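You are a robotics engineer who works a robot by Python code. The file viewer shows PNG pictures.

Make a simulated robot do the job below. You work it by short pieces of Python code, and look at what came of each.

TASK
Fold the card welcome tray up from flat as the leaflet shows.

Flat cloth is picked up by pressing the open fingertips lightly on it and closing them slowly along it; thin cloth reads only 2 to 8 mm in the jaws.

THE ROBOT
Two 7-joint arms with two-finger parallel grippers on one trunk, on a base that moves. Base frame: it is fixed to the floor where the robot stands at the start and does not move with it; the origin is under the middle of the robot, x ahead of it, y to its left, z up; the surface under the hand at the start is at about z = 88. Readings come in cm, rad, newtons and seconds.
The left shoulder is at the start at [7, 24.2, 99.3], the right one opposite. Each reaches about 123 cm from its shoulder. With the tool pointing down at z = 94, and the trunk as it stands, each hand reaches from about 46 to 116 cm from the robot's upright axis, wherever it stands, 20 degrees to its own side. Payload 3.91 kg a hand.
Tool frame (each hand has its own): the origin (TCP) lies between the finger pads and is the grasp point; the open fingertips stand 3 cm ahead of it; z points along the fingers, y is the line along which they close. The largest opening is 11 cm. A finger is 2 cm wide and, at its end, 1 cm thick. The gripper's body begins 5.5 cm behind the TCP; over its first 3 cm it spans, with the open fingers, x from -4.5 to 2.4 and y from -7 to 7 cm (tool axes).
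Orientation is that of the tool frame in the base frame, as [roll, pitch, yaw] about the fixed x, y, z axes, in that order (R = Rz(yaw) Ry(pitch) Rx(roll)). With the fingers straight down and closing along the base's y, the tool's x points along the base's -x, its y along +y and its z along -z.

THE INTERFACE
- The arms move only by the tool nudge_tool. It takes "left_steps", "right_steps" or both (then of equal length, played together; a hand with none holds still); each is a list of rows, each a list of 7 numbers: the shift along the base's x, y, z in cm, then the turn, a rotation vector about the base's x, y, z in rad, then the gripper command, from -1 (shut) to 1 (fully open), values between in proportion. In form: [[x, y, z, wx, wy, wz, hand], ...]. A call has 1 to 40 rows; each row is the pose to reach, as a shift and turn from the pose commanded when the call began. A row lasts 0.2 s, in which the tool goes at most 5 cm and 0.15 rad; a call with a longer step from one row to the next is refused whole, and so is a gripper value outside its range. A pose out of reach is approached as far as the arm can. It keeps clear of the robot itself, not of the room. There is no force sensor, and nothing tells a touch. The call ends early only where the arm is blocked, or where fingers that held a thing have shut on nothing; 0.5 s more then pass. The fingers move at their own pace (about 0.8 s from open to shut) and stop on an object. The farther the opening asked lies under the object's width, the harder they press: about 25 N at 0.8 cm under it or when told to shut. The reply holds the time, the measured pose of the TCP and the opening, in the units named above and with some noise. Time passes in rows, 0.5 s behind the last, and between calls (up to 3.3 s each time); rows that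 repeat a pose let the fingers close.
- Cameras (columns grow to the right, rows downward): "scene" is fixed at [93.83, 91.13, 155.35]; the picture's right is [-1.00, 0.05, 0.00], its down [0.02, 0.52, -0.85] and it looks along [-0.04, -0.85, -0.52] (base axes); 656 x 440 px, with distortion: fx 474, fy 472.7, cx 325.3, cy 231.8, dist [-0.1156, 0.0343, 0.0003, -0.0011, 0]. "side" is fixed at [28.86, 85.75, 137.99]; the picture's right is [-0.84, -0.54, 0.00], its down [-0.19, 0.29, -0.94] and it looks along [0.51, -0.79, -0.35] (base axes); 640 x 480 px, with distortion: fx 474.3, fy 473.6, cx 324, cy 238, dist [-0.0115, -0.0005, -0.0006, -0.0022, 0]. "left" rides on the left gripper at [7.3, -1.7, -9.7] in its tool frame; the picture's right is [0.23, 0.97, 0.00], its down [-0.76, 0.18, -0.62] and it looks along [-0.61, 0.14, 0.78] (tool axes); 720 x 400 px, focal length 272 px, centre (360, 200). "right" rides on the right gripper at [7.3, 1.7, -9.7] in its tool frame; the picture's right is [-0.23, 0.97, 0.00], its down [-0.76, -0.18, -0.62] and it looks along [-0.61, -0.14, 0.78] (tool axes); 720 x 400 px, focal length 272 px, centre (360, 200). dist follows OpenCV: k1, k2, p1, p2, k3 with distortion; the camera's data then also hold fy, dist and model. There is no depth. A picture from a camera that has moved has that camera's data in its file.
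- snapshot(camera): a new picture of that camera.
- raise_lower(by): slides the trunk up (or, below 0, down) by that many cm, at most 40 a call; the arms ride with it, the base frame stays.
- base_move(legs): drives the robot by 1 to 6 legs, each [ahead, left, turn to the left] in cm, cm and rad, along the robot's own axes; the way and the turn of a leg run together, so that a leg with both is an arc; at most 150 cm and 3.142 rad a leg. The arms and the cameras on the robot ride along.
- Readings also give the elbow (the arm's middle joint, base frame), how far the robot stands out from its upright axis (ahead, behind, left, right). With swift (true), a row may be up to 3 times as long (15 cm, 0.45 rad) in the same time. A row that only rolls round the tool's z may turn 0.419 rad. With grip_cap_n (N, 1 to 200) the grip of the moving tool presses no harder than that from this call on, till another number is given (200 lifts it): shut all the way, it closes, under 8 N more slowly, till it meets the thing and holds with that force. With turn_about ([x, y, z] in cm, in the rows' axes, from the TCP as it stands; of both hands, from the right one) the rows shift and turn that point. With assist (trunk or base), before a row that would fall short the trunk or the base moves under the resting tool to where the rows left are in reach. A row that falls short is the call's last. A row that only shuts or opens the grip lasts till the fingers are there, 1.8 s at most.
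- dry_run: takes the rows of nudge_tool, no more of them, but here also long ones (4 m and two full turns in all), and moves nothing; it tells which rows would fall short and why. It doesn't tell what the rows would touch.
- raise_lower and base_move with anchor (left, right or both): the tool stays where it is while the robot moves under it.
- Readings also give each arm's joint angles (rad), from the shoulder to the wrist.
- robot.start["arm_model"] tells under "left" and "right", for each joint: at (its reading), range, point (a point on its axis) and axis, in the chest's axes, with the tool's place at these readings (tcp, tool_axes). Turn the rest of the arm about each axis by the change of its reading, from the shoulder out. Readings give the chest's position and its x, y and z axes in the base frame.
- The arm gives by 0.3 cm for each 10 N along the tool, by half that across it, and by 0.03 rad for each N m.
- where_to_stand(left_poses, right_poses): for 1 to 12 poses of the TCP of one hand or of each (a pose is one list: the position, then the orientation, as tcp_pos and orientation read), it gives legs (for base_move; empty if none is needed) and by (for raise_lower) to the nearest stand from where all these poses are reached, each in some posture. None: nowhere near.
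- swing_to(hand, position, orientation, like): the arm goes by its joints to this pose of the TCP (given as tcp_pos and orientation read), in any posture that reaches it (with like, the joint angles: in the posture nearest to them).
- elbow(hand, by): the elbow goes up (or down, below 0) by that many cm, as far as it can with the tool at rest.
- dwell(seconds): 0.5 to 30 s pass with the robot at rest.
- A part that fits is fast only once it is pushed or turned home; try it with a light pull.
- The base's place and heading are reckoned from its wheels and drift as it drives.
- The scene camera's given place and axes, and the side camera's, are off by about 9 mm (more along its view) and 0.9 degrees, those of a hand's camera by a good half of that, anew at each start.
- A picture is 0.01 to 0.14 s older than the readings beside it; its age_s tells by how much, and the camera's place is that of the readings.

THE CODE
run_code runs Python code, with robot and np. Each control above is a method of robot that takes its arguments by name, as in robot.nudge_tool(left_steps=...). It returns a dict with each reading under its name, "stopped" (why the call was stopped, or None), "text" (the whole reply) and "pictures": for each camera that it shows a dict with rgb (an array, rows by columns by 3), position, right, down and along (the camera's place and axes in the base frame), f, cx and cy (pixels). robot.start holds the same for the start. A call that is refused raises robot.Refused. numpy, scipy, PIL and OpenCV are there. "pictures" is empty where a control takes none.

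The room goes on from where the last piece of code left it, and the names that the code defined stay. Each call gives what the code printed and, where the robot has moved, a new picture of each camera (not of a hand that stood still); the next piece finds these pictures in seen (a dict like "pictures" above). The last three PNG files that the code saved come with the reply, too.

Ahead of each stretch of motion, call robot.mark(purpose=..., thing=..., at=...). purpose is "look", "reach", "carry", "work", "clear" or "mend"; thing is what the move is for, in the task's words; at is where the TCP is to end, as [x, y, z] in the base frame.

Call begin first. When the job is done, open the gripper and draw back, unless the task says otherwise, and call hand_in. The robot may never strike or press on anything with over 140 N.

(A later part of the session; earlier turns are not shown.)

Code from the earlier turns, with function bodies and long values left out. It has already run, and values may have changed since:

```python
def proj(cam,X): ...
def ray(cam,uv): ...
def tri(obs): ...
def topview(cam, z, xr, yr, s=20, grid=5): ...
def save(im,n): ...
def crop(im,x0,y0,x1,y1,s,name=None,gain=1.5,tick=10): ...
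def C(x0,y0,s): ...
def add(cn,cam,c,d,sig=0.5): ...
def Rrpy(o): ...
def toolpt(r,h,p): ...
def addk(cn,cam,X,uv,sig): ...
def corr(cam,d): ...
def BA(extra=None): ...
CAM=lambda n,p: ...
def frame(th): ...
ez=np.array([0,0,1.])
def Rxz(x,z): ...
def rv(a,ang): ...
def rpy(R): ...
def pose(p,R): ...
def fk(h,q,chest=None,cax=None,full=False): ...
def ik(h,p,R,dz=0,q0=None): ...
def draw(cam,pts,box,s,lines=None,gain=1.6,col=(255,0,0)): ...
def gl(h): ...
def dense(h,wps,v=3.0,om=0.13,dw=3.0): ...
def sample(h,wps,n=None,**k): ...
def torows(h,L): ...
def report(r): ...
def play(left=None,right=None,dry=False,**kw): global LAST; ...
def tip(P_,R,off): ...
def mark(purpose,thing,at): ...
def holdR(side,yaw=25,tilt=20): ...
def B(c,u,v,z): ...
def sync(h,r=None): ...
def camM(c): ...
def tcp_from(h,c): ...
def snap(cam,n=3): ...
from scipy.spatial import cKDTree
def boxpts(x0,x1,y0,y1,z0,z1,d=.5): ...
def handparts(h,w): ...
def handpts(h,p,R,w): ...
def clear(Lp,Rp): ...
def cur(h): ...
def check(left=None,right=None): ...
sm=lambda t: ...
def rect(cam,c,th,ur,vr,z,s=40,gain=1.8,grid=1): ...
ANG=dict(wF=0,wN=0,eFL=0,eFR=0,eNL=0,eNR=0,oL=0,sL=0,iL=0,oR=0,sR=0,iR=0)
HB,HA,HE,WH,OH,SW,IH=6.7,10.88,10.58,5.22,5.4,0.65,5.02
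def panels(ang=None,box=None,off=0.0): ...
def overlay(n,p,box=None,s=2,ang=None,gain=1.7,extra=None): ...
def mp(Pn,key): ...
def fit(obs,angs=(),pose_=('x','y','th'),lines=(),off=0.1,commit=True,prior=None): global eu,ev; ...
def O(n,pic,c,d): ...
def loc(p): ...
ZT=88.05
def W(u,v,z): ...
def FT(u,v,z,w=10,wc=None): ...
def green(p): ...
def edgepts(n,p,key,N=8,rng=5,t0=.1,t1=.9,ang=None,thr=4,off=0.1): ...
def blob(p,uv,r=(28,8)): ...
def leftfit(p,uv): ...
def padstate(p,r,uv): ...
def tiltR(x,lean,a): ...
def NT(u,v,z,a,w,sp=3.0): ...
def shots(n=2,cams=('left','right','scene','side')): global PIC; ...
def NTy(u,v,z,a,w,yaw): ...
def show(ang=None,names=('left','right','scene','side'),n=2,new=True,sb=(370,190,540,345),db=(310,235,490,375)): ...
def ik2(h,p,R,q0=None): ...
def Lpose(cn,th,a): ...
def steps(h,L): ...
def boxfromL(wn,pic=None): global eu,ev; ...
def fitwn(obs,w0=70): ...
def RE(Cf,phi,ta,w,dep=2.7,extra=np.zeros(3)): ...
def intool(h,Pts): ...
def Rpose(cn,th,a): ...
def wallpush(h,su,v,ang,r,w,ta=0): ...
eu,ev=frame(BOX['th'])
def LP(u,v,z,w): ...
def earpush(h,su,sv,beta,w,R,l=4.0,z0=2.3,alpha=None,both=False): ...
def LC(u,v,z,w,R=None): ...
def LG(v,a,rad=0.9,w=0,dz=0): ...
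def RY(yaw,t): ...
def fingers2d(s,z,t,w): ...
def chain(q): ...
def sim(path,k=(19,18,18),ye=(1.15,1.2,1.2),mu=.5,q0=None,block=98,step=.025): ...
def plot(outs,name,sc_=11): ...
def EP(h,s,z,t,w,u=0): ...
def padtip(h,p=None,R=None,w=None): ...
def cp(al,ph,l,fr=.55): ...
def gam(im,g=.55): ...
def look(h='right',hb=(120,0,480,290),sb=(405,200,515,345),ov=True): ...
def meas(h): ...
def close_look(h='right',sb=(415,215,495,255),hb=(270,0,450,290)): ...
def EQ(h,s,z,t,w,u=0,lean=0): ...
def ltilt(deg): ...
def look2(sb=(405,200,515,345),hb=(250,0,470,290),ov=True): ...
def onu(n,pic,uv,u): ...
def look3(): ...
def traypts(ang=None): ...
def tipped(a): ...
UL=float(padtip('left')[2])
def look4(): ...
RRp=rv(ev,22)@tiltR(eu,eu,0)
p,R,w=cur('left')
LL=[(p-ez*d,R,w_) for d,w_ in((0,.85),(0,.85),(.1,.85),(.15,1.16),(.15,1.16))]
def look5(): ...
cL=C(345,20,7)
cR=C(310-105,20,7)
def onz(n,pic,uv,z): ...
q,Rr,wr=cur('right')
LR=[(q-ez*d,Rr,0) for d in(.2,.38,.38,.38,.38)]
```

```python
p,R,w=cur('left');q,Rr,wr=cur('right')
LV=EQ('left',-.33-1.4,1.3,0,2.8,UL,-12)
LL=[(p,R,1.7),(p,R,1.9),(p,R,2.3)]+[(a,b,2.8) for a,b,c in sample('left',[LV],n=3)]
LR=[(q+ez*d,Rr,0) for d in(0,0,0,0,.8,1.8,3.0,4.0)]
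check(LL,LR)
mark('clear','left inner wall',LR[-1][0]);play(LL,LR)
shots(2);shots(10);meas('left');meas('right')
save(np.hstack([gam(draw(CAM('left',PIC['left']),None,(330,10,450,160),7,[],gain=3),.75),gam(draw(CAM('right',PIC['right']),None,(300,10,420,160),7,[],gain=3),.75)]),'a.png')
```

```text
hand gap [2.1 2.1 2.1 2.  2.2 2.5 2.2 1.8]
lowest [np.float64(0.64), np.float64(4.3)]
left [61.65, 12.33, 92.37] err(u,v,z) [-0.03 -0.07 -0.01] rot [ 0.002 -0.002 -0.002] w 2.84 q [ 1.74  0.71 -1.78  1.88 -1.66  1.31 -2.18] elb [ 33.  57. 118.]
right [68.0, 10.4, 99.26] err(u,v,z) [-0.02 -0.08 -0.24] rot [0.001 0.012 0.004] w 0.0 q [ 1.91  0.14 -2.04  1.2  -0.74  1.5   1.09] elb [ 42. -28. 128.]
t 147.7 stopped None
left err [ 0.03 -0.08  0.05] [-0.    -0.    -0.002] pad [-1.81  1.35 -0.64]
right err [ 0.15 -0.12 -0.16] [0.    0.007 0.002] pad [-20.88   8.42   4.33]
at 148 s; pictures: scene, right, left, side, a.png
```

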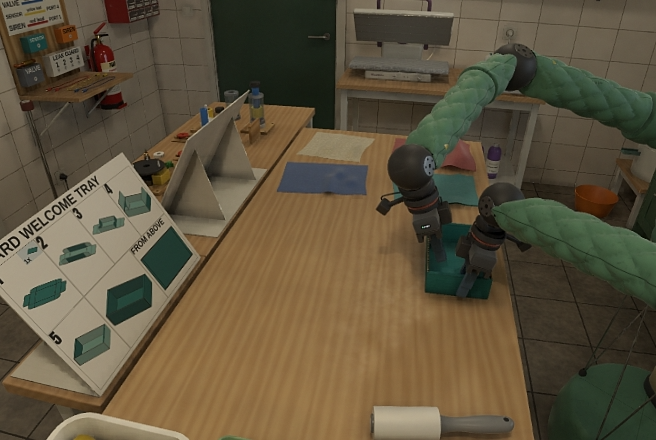

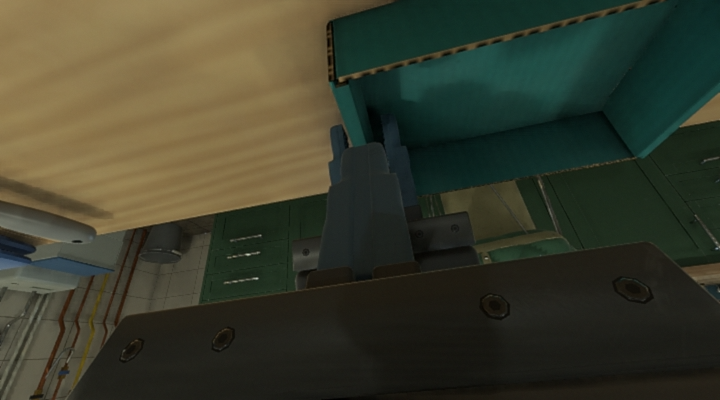

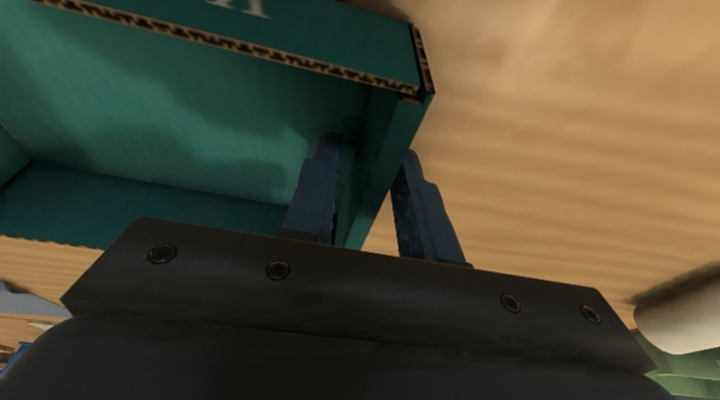

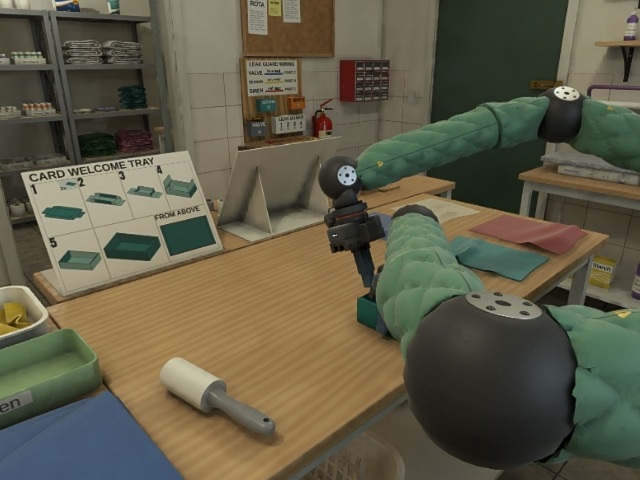

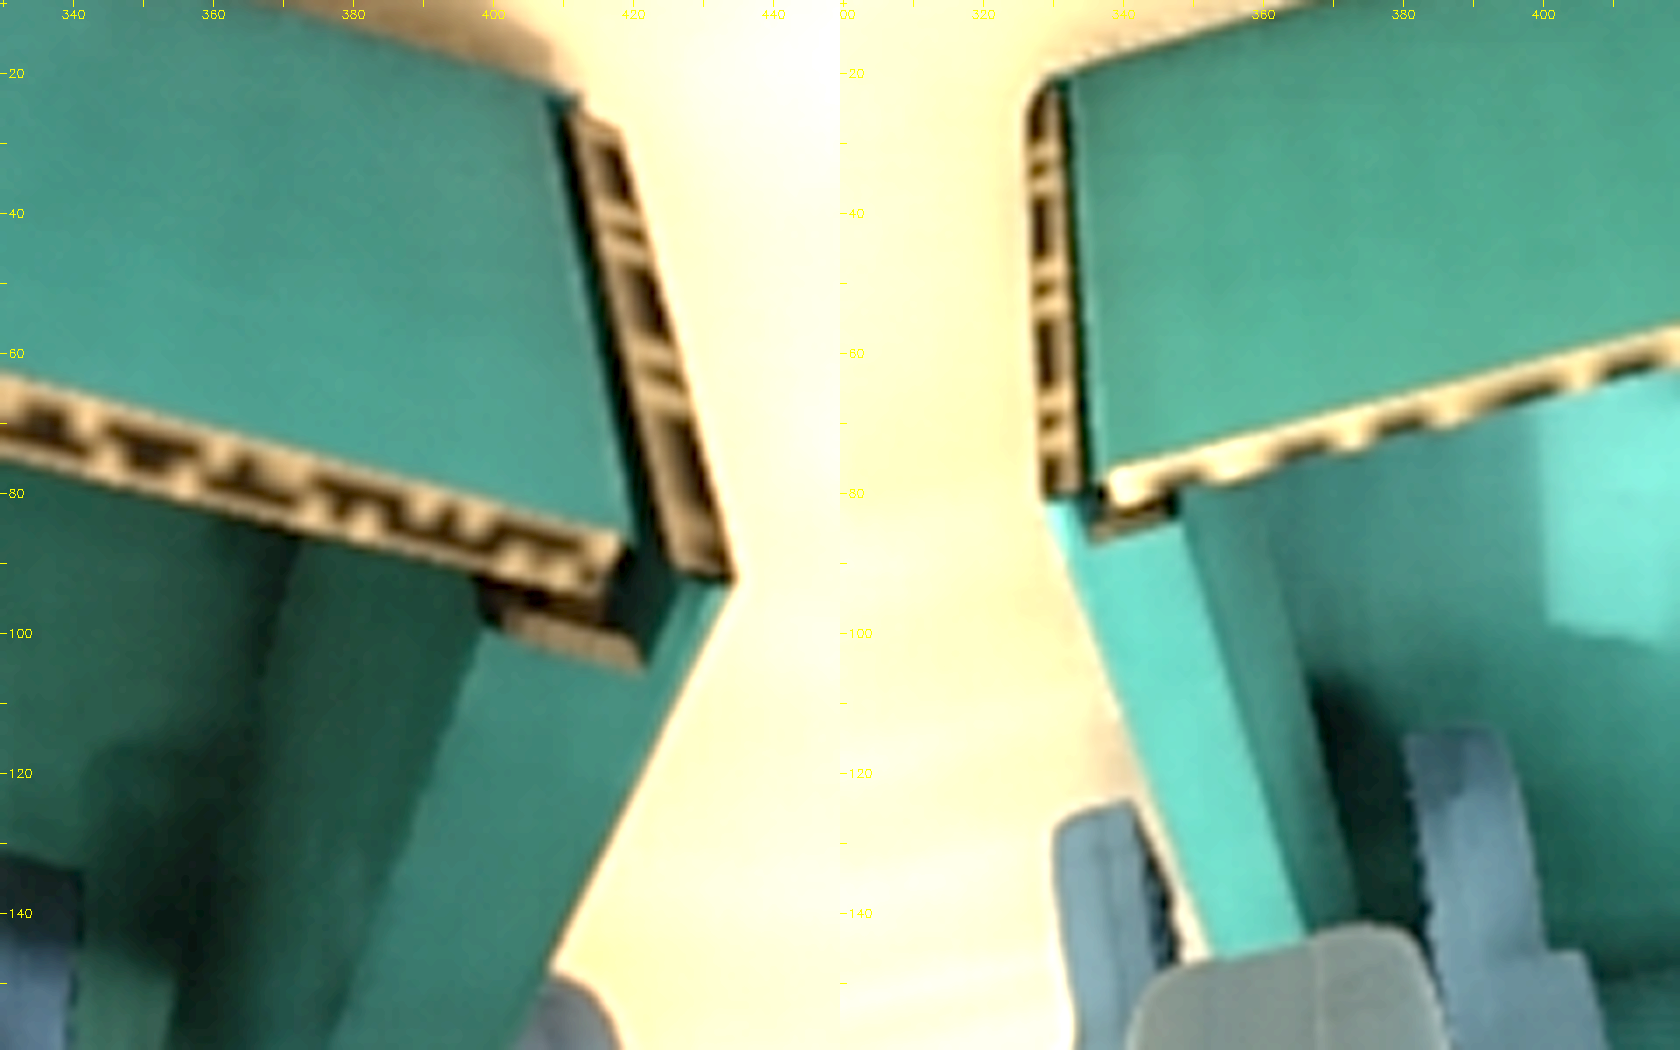

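```python
shots(16)
save(np.hstack([gam(draw(CAM('right',PIC['right']),None,(570,0,720,180),6,[],gain=2.6),.85),gam(draw(CAM('left',PIC['left']),None,(0,60,100,240),6,[],gain=2.2),.85)]),'a.png')
save(overlay('right',PIC['right'],(300,0,720,220),4,gain=2.4,ang=dict(sL=90,iL=90,wF=90,wN=90)),'b.png')
```

```text
at 148 s; pictures: a.png, b.png
```

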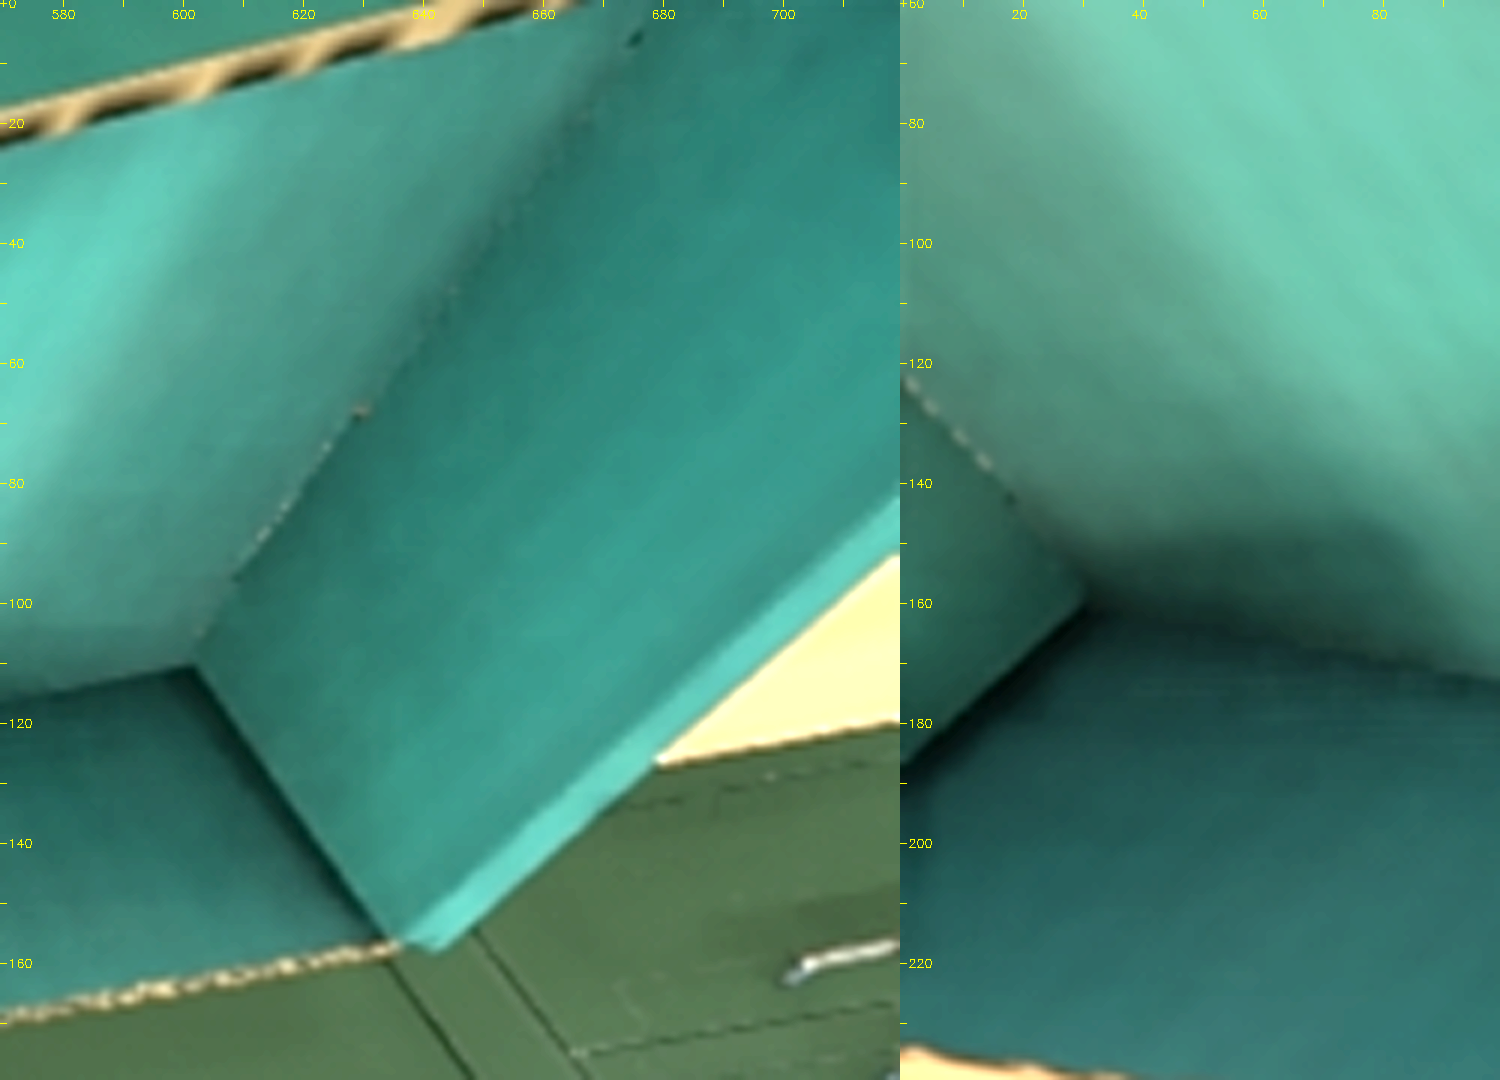

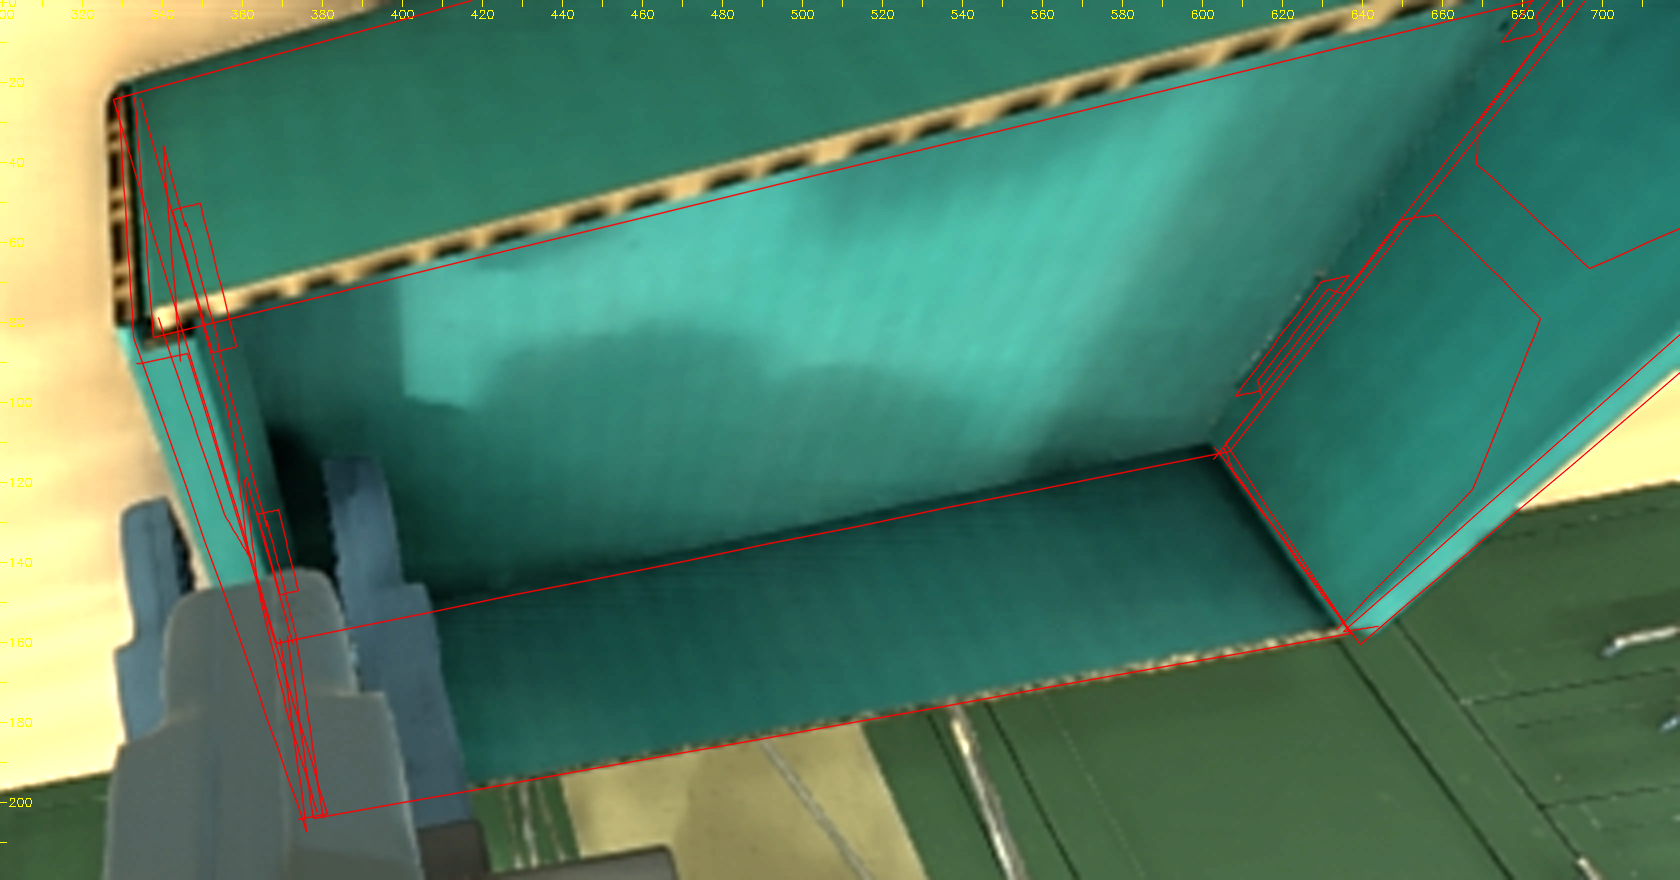

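```python
p,R,w=cur('left');up=-R[:,2]
LL=sample('left',[(p+up*6,R,2.8,1.6),LC(-5,14,12,5,R),LC(-9,24,20,9,R)])
LR=sample('right',[LC(5.5,5,9.6,0,RRp),LC(3.5,-2,11,0,rv(ev,8)@tiltR(eu,eu,0))],v=1.4)
check(LL,LR);ANG.update(sL=90,iL=90,wF=90,wN=90);TP=traypts()
print('tray',np.round([cKDTree(TP).query(handpts('left',*l))[0].min() for l in LL],1))
n=max(len(LL),len(LR));g=min(clear(LL[min(i,len(LL)-1)],LR[min(i,len(LR)-1)]) for i in range(n))
r=play(LL,LR,dry=True)
if g>1.5 and 'every row is in reach' in r['text']:
    mark('clear','card welcome tray',LL[-1][0]);play(LL,LR);shots(2);shots(16)
    save(draw(CAM('right',PIC['right']),None,(120,0,560,220),4,[],gain=2.4),'a.png')
    save(np.hstack([crop(PIC['scene']['rgb'],410,205,510,310,8,gain=2.2),crop(PIC['side']['rgb'],350,255,480,360,8,gain=2.2)]),'b.png')
```

```text
hand gap [ 2.9  3.5  3.9  4.3  4.6  5.3  5.9  7.1  9.3 12.2 14.9]
lowest [np.float64(2.68), np.float64(8.52)]
tray [ 1.1  1.1  1.1  2.   3.7  5.7  7.6  9.6 11.8 14.1 16.5]
11 rows; every row is in reach
left [56.44, 27.24, 110.84] err(u,v,z) [-0.18 -0.2  -0.14] rot [-0.005 -0.001 -0.005] w 8.97 q [ 1.96  0.98 -1.69  1.96 -1.44  1.52 -2.4 ] elb [ 21.  67. 124.]
right [63.73, -0.98, 101.72] err(u,v,z) [-0.17 -0.   -0.3 ] rot [-0.004  0.012  0.003] w 0.0 q [ 2.08  0.36 -2.12  1.57 -0.93  1.31  1.18] elb [ 36. -40. 135.]
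t 150.5 stopped None
at 151 s; pictures: scene, right, left, side, a.png, b.png
```

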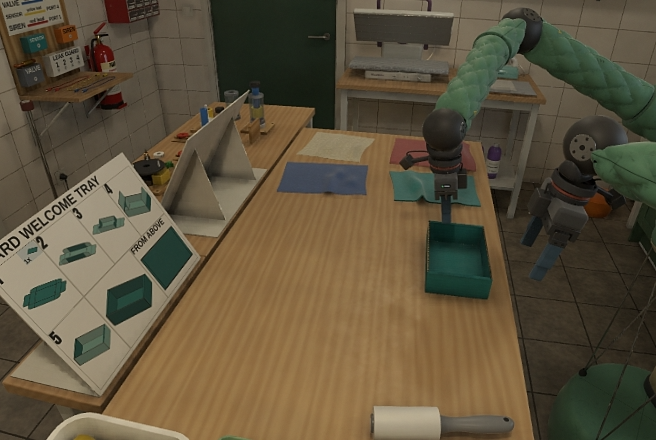

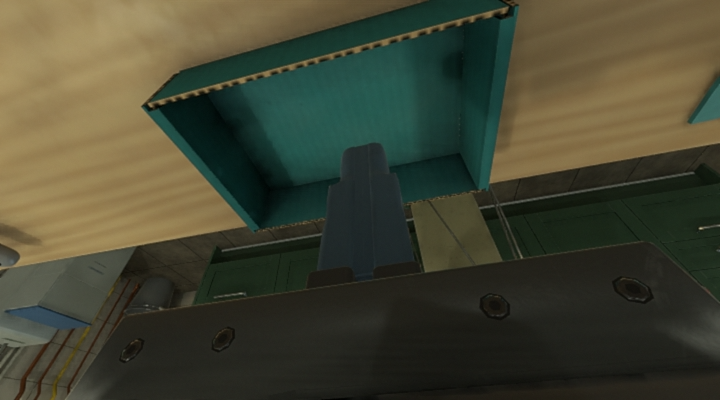

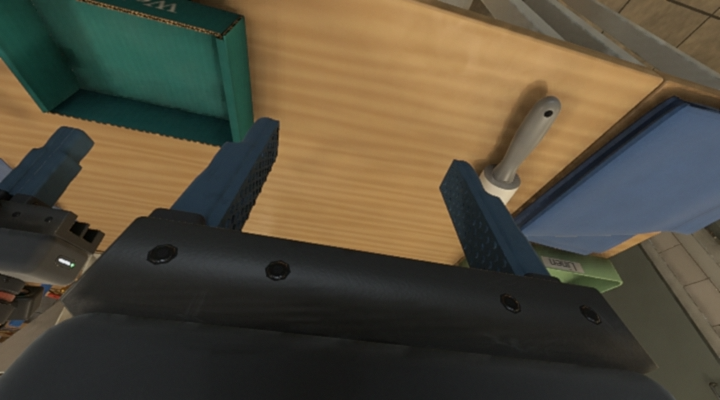

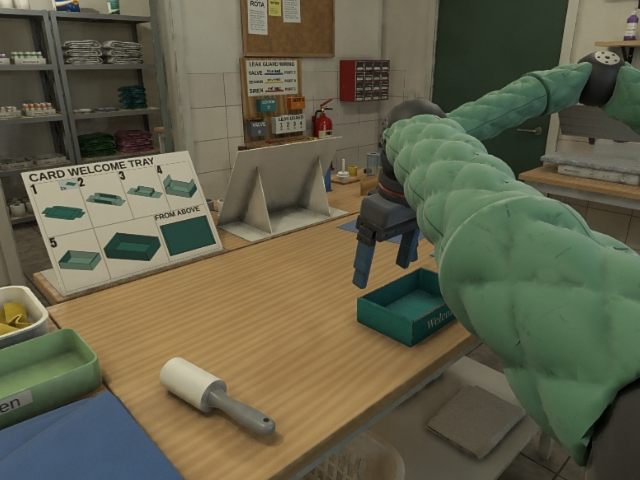

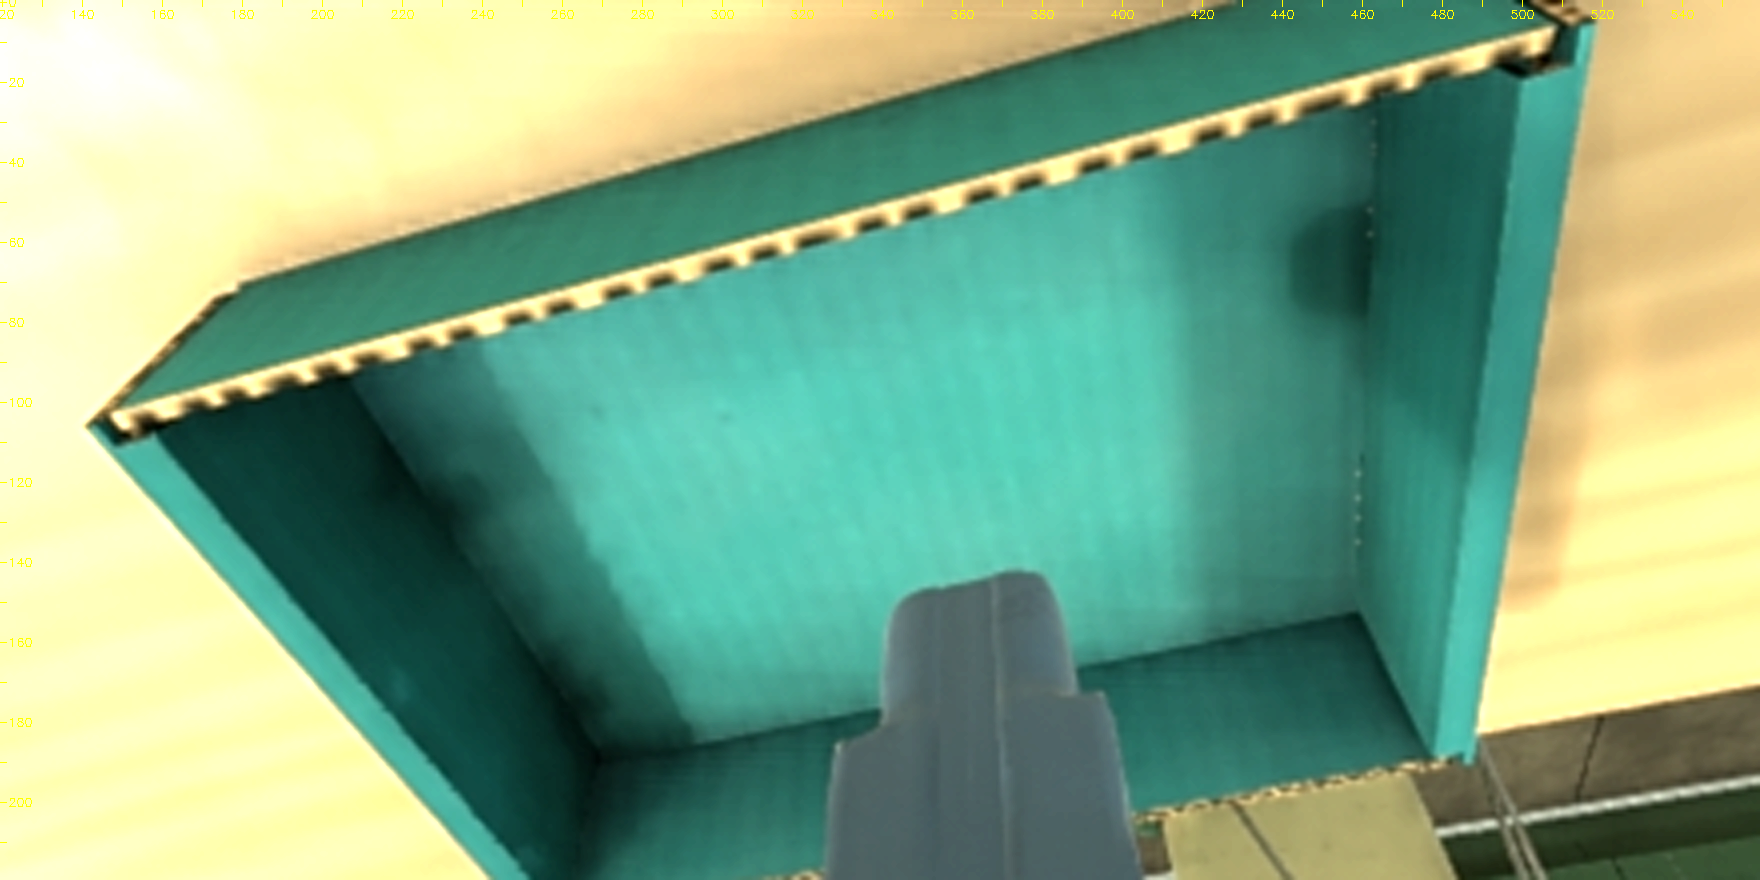

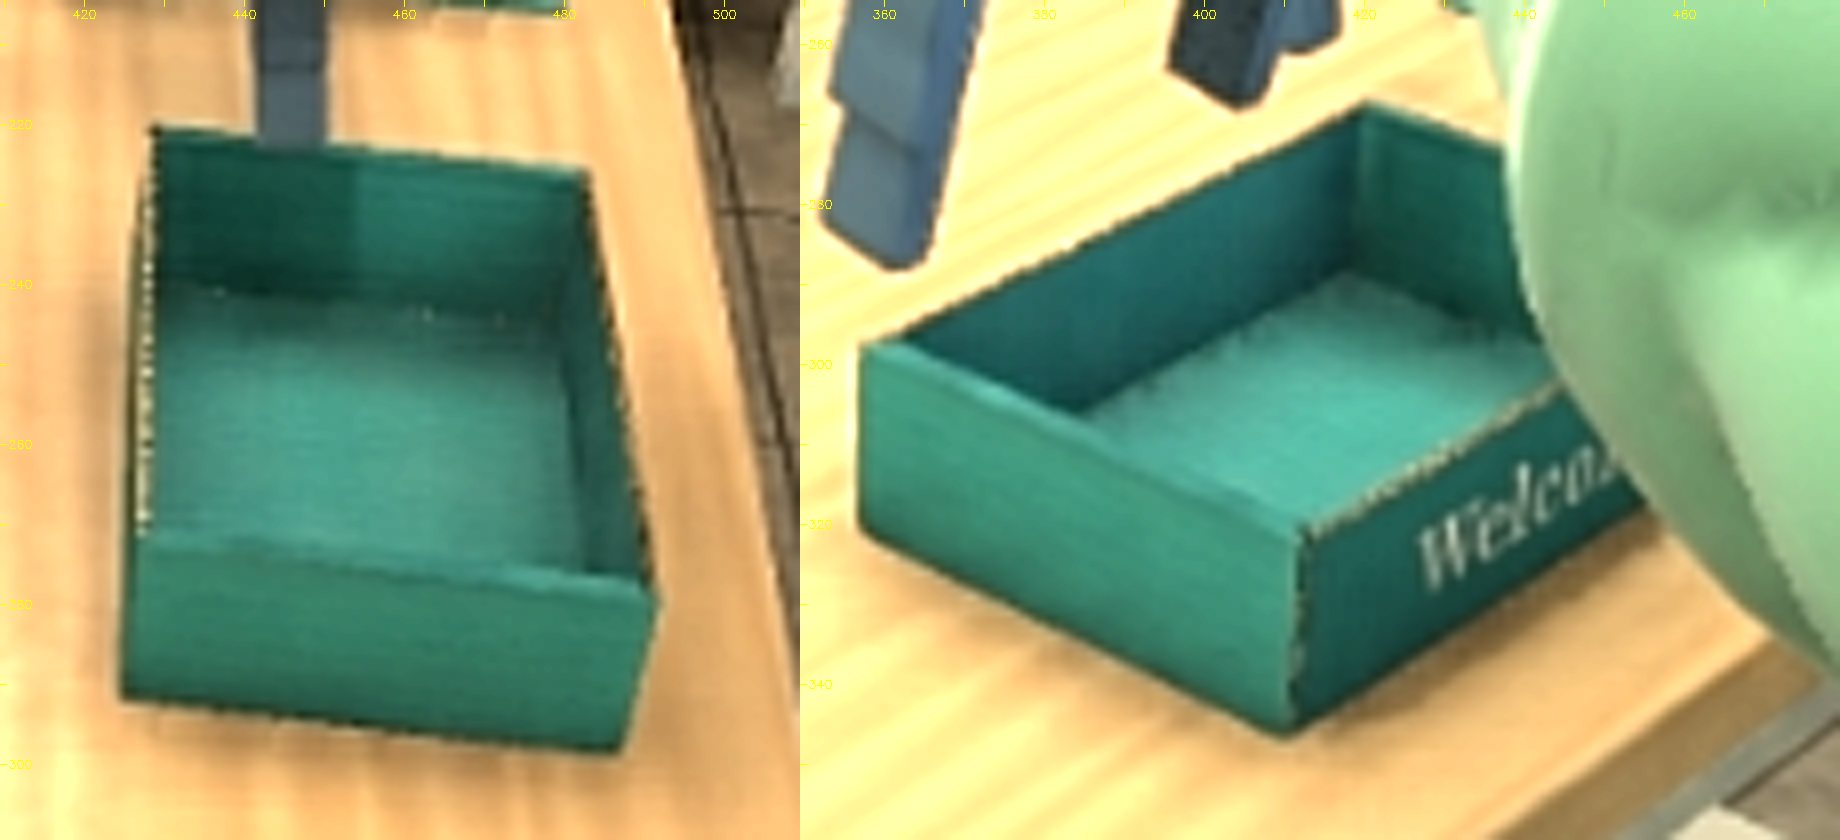

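```python
LR=sample('right',[LC(1,-8,15,4,tiltR(eu,eu,0)),LC(-3,-21,21,9,tiltR(eu,eu,0))]);check(None,LR)
r=play(None,LR,dry=True)
if 'every row is in reach' in r['text']:
    mark('clear','card welcome tray',LR[-1][0]);play(None,LR)
shots(2);shots(10)
S0=robot.start['pictures']
save(np.vstack([np.hstack([crop(S0[n]['rgb'],0,100,640,440,1,gain=1.5,tick=0),crop(PIC[n]['rgb'],0,100,640,440,1,gain=1.5,tick=0)]) for n in('scene','side')]),'a.png')
save(np.hstack([crop(PIC['scene']['rgb'],380,160,520,310,6,gain=2.2),crop(PIC['scene']['rgb'],55,225,205,375,6,gain=1.8)]),'b.png')
```

```text
hand gap [15.7 17.  18.8 21.2 23.6 26.  28.5 31. ]
lowest [np.float64(19.79), np.float64(12.36)]
8 rows; every row is in reach
left [56.5, 27.15, 110.91] err(u,v,z) [-0.1  -0.27 -0.07] rot [-0.006 -0.004 -0.003] w 8.97 q [ 1.96  0.98 -1.69  1.96 -1.44  1.52 -2.4 ] elb [ 21.  67. 124.]
right [52.58, -18.01, 111.96] err(u,v,z) [-0.21 -0.13 -0.09] rot [0.002 0.006 0.003] w 9.0 q [ 2.37  0.71 -2.2   1.94 -1.03  1.34  1.21] elb [ 22. -57. 141.]
t 152.6 stopped None
at 153 s; pictures: scene, right, side, a.png, b.png
```

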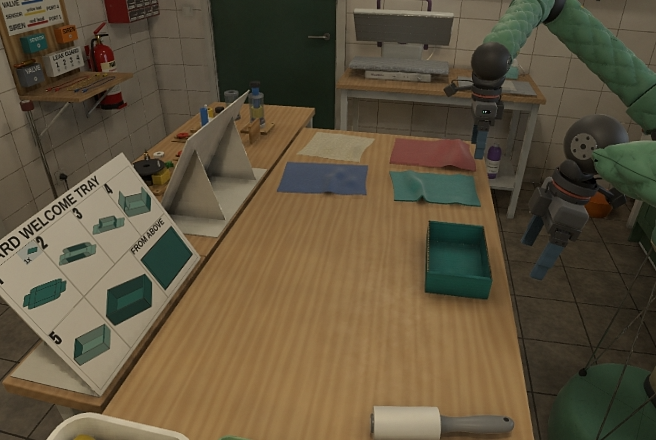

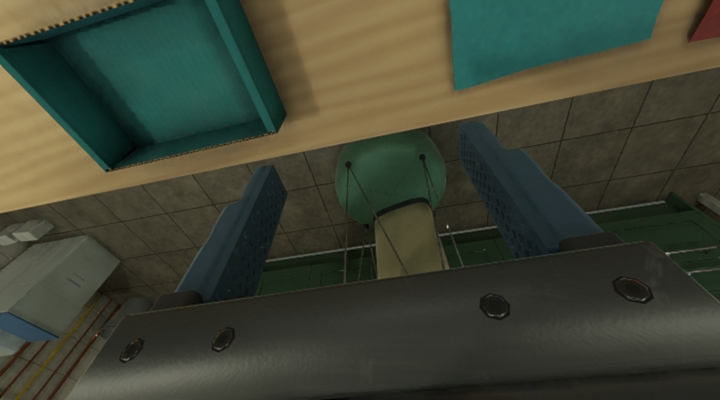

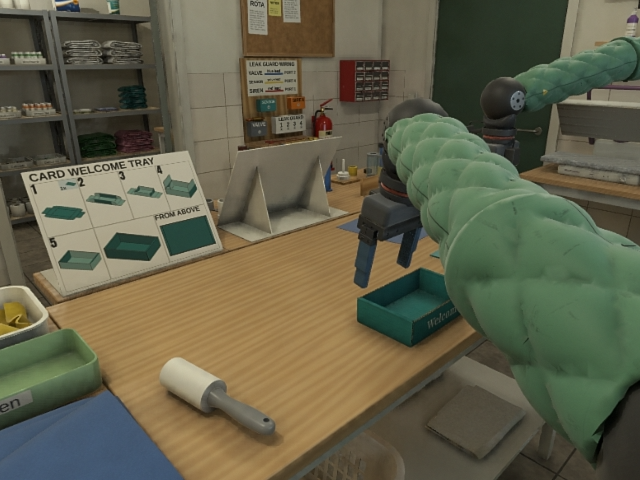

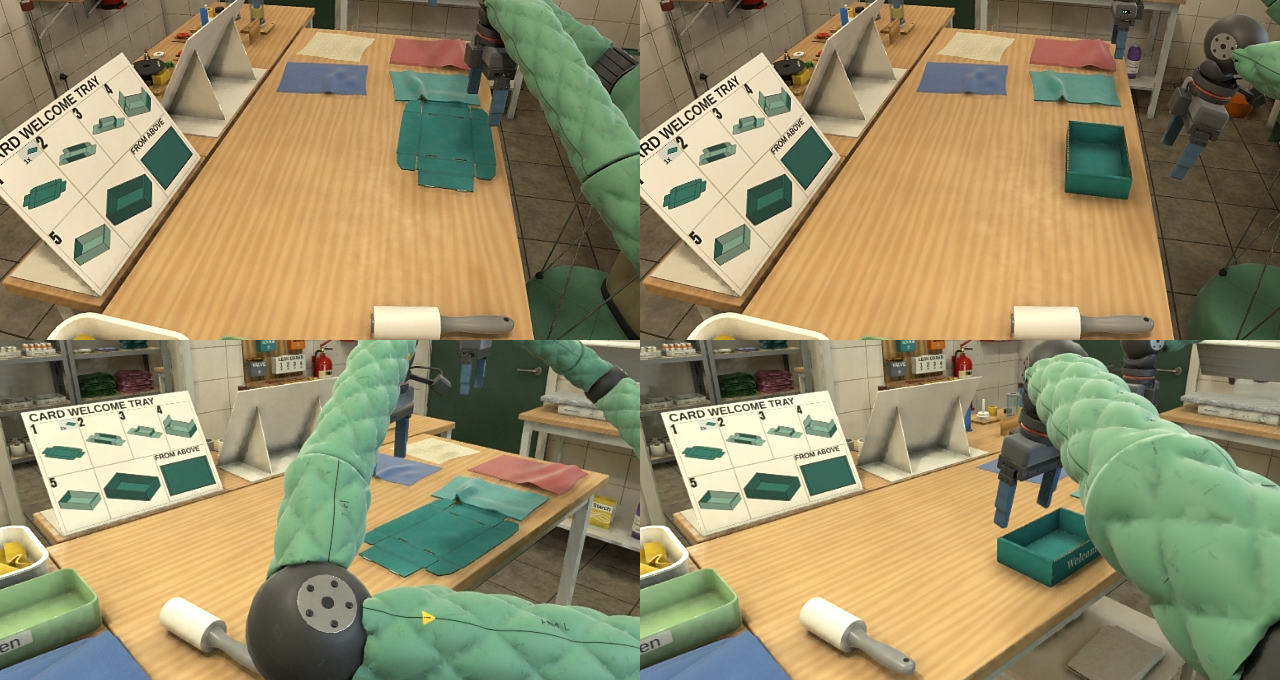

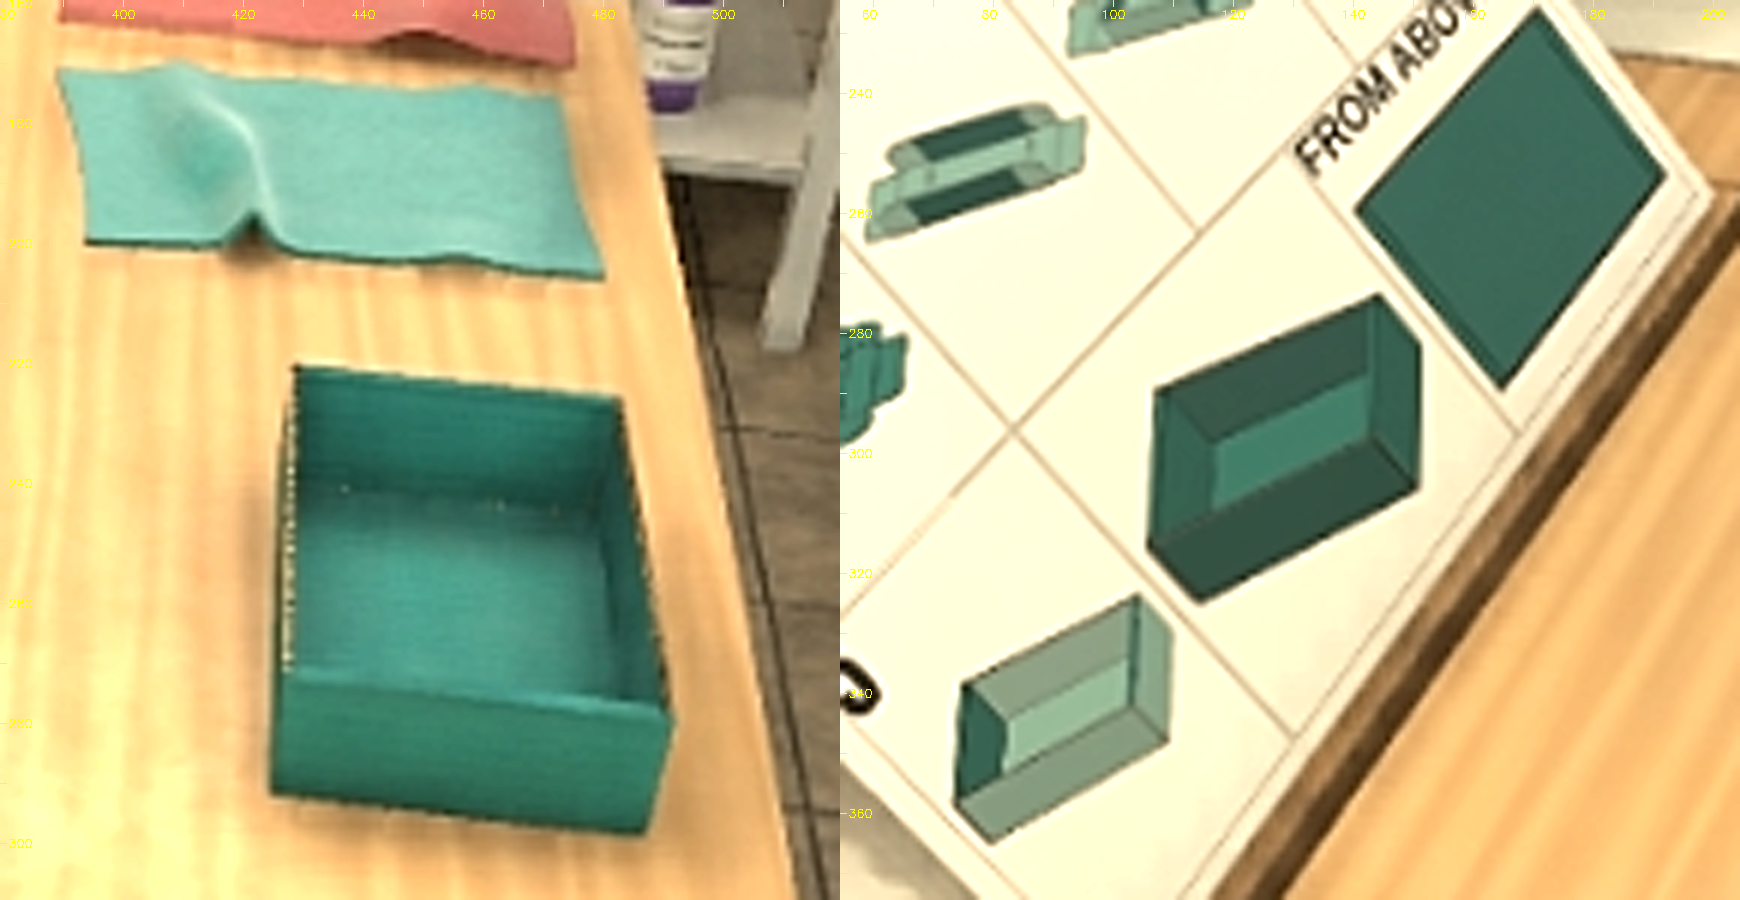

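Request:
hand_in()

```text
Handed in.
```

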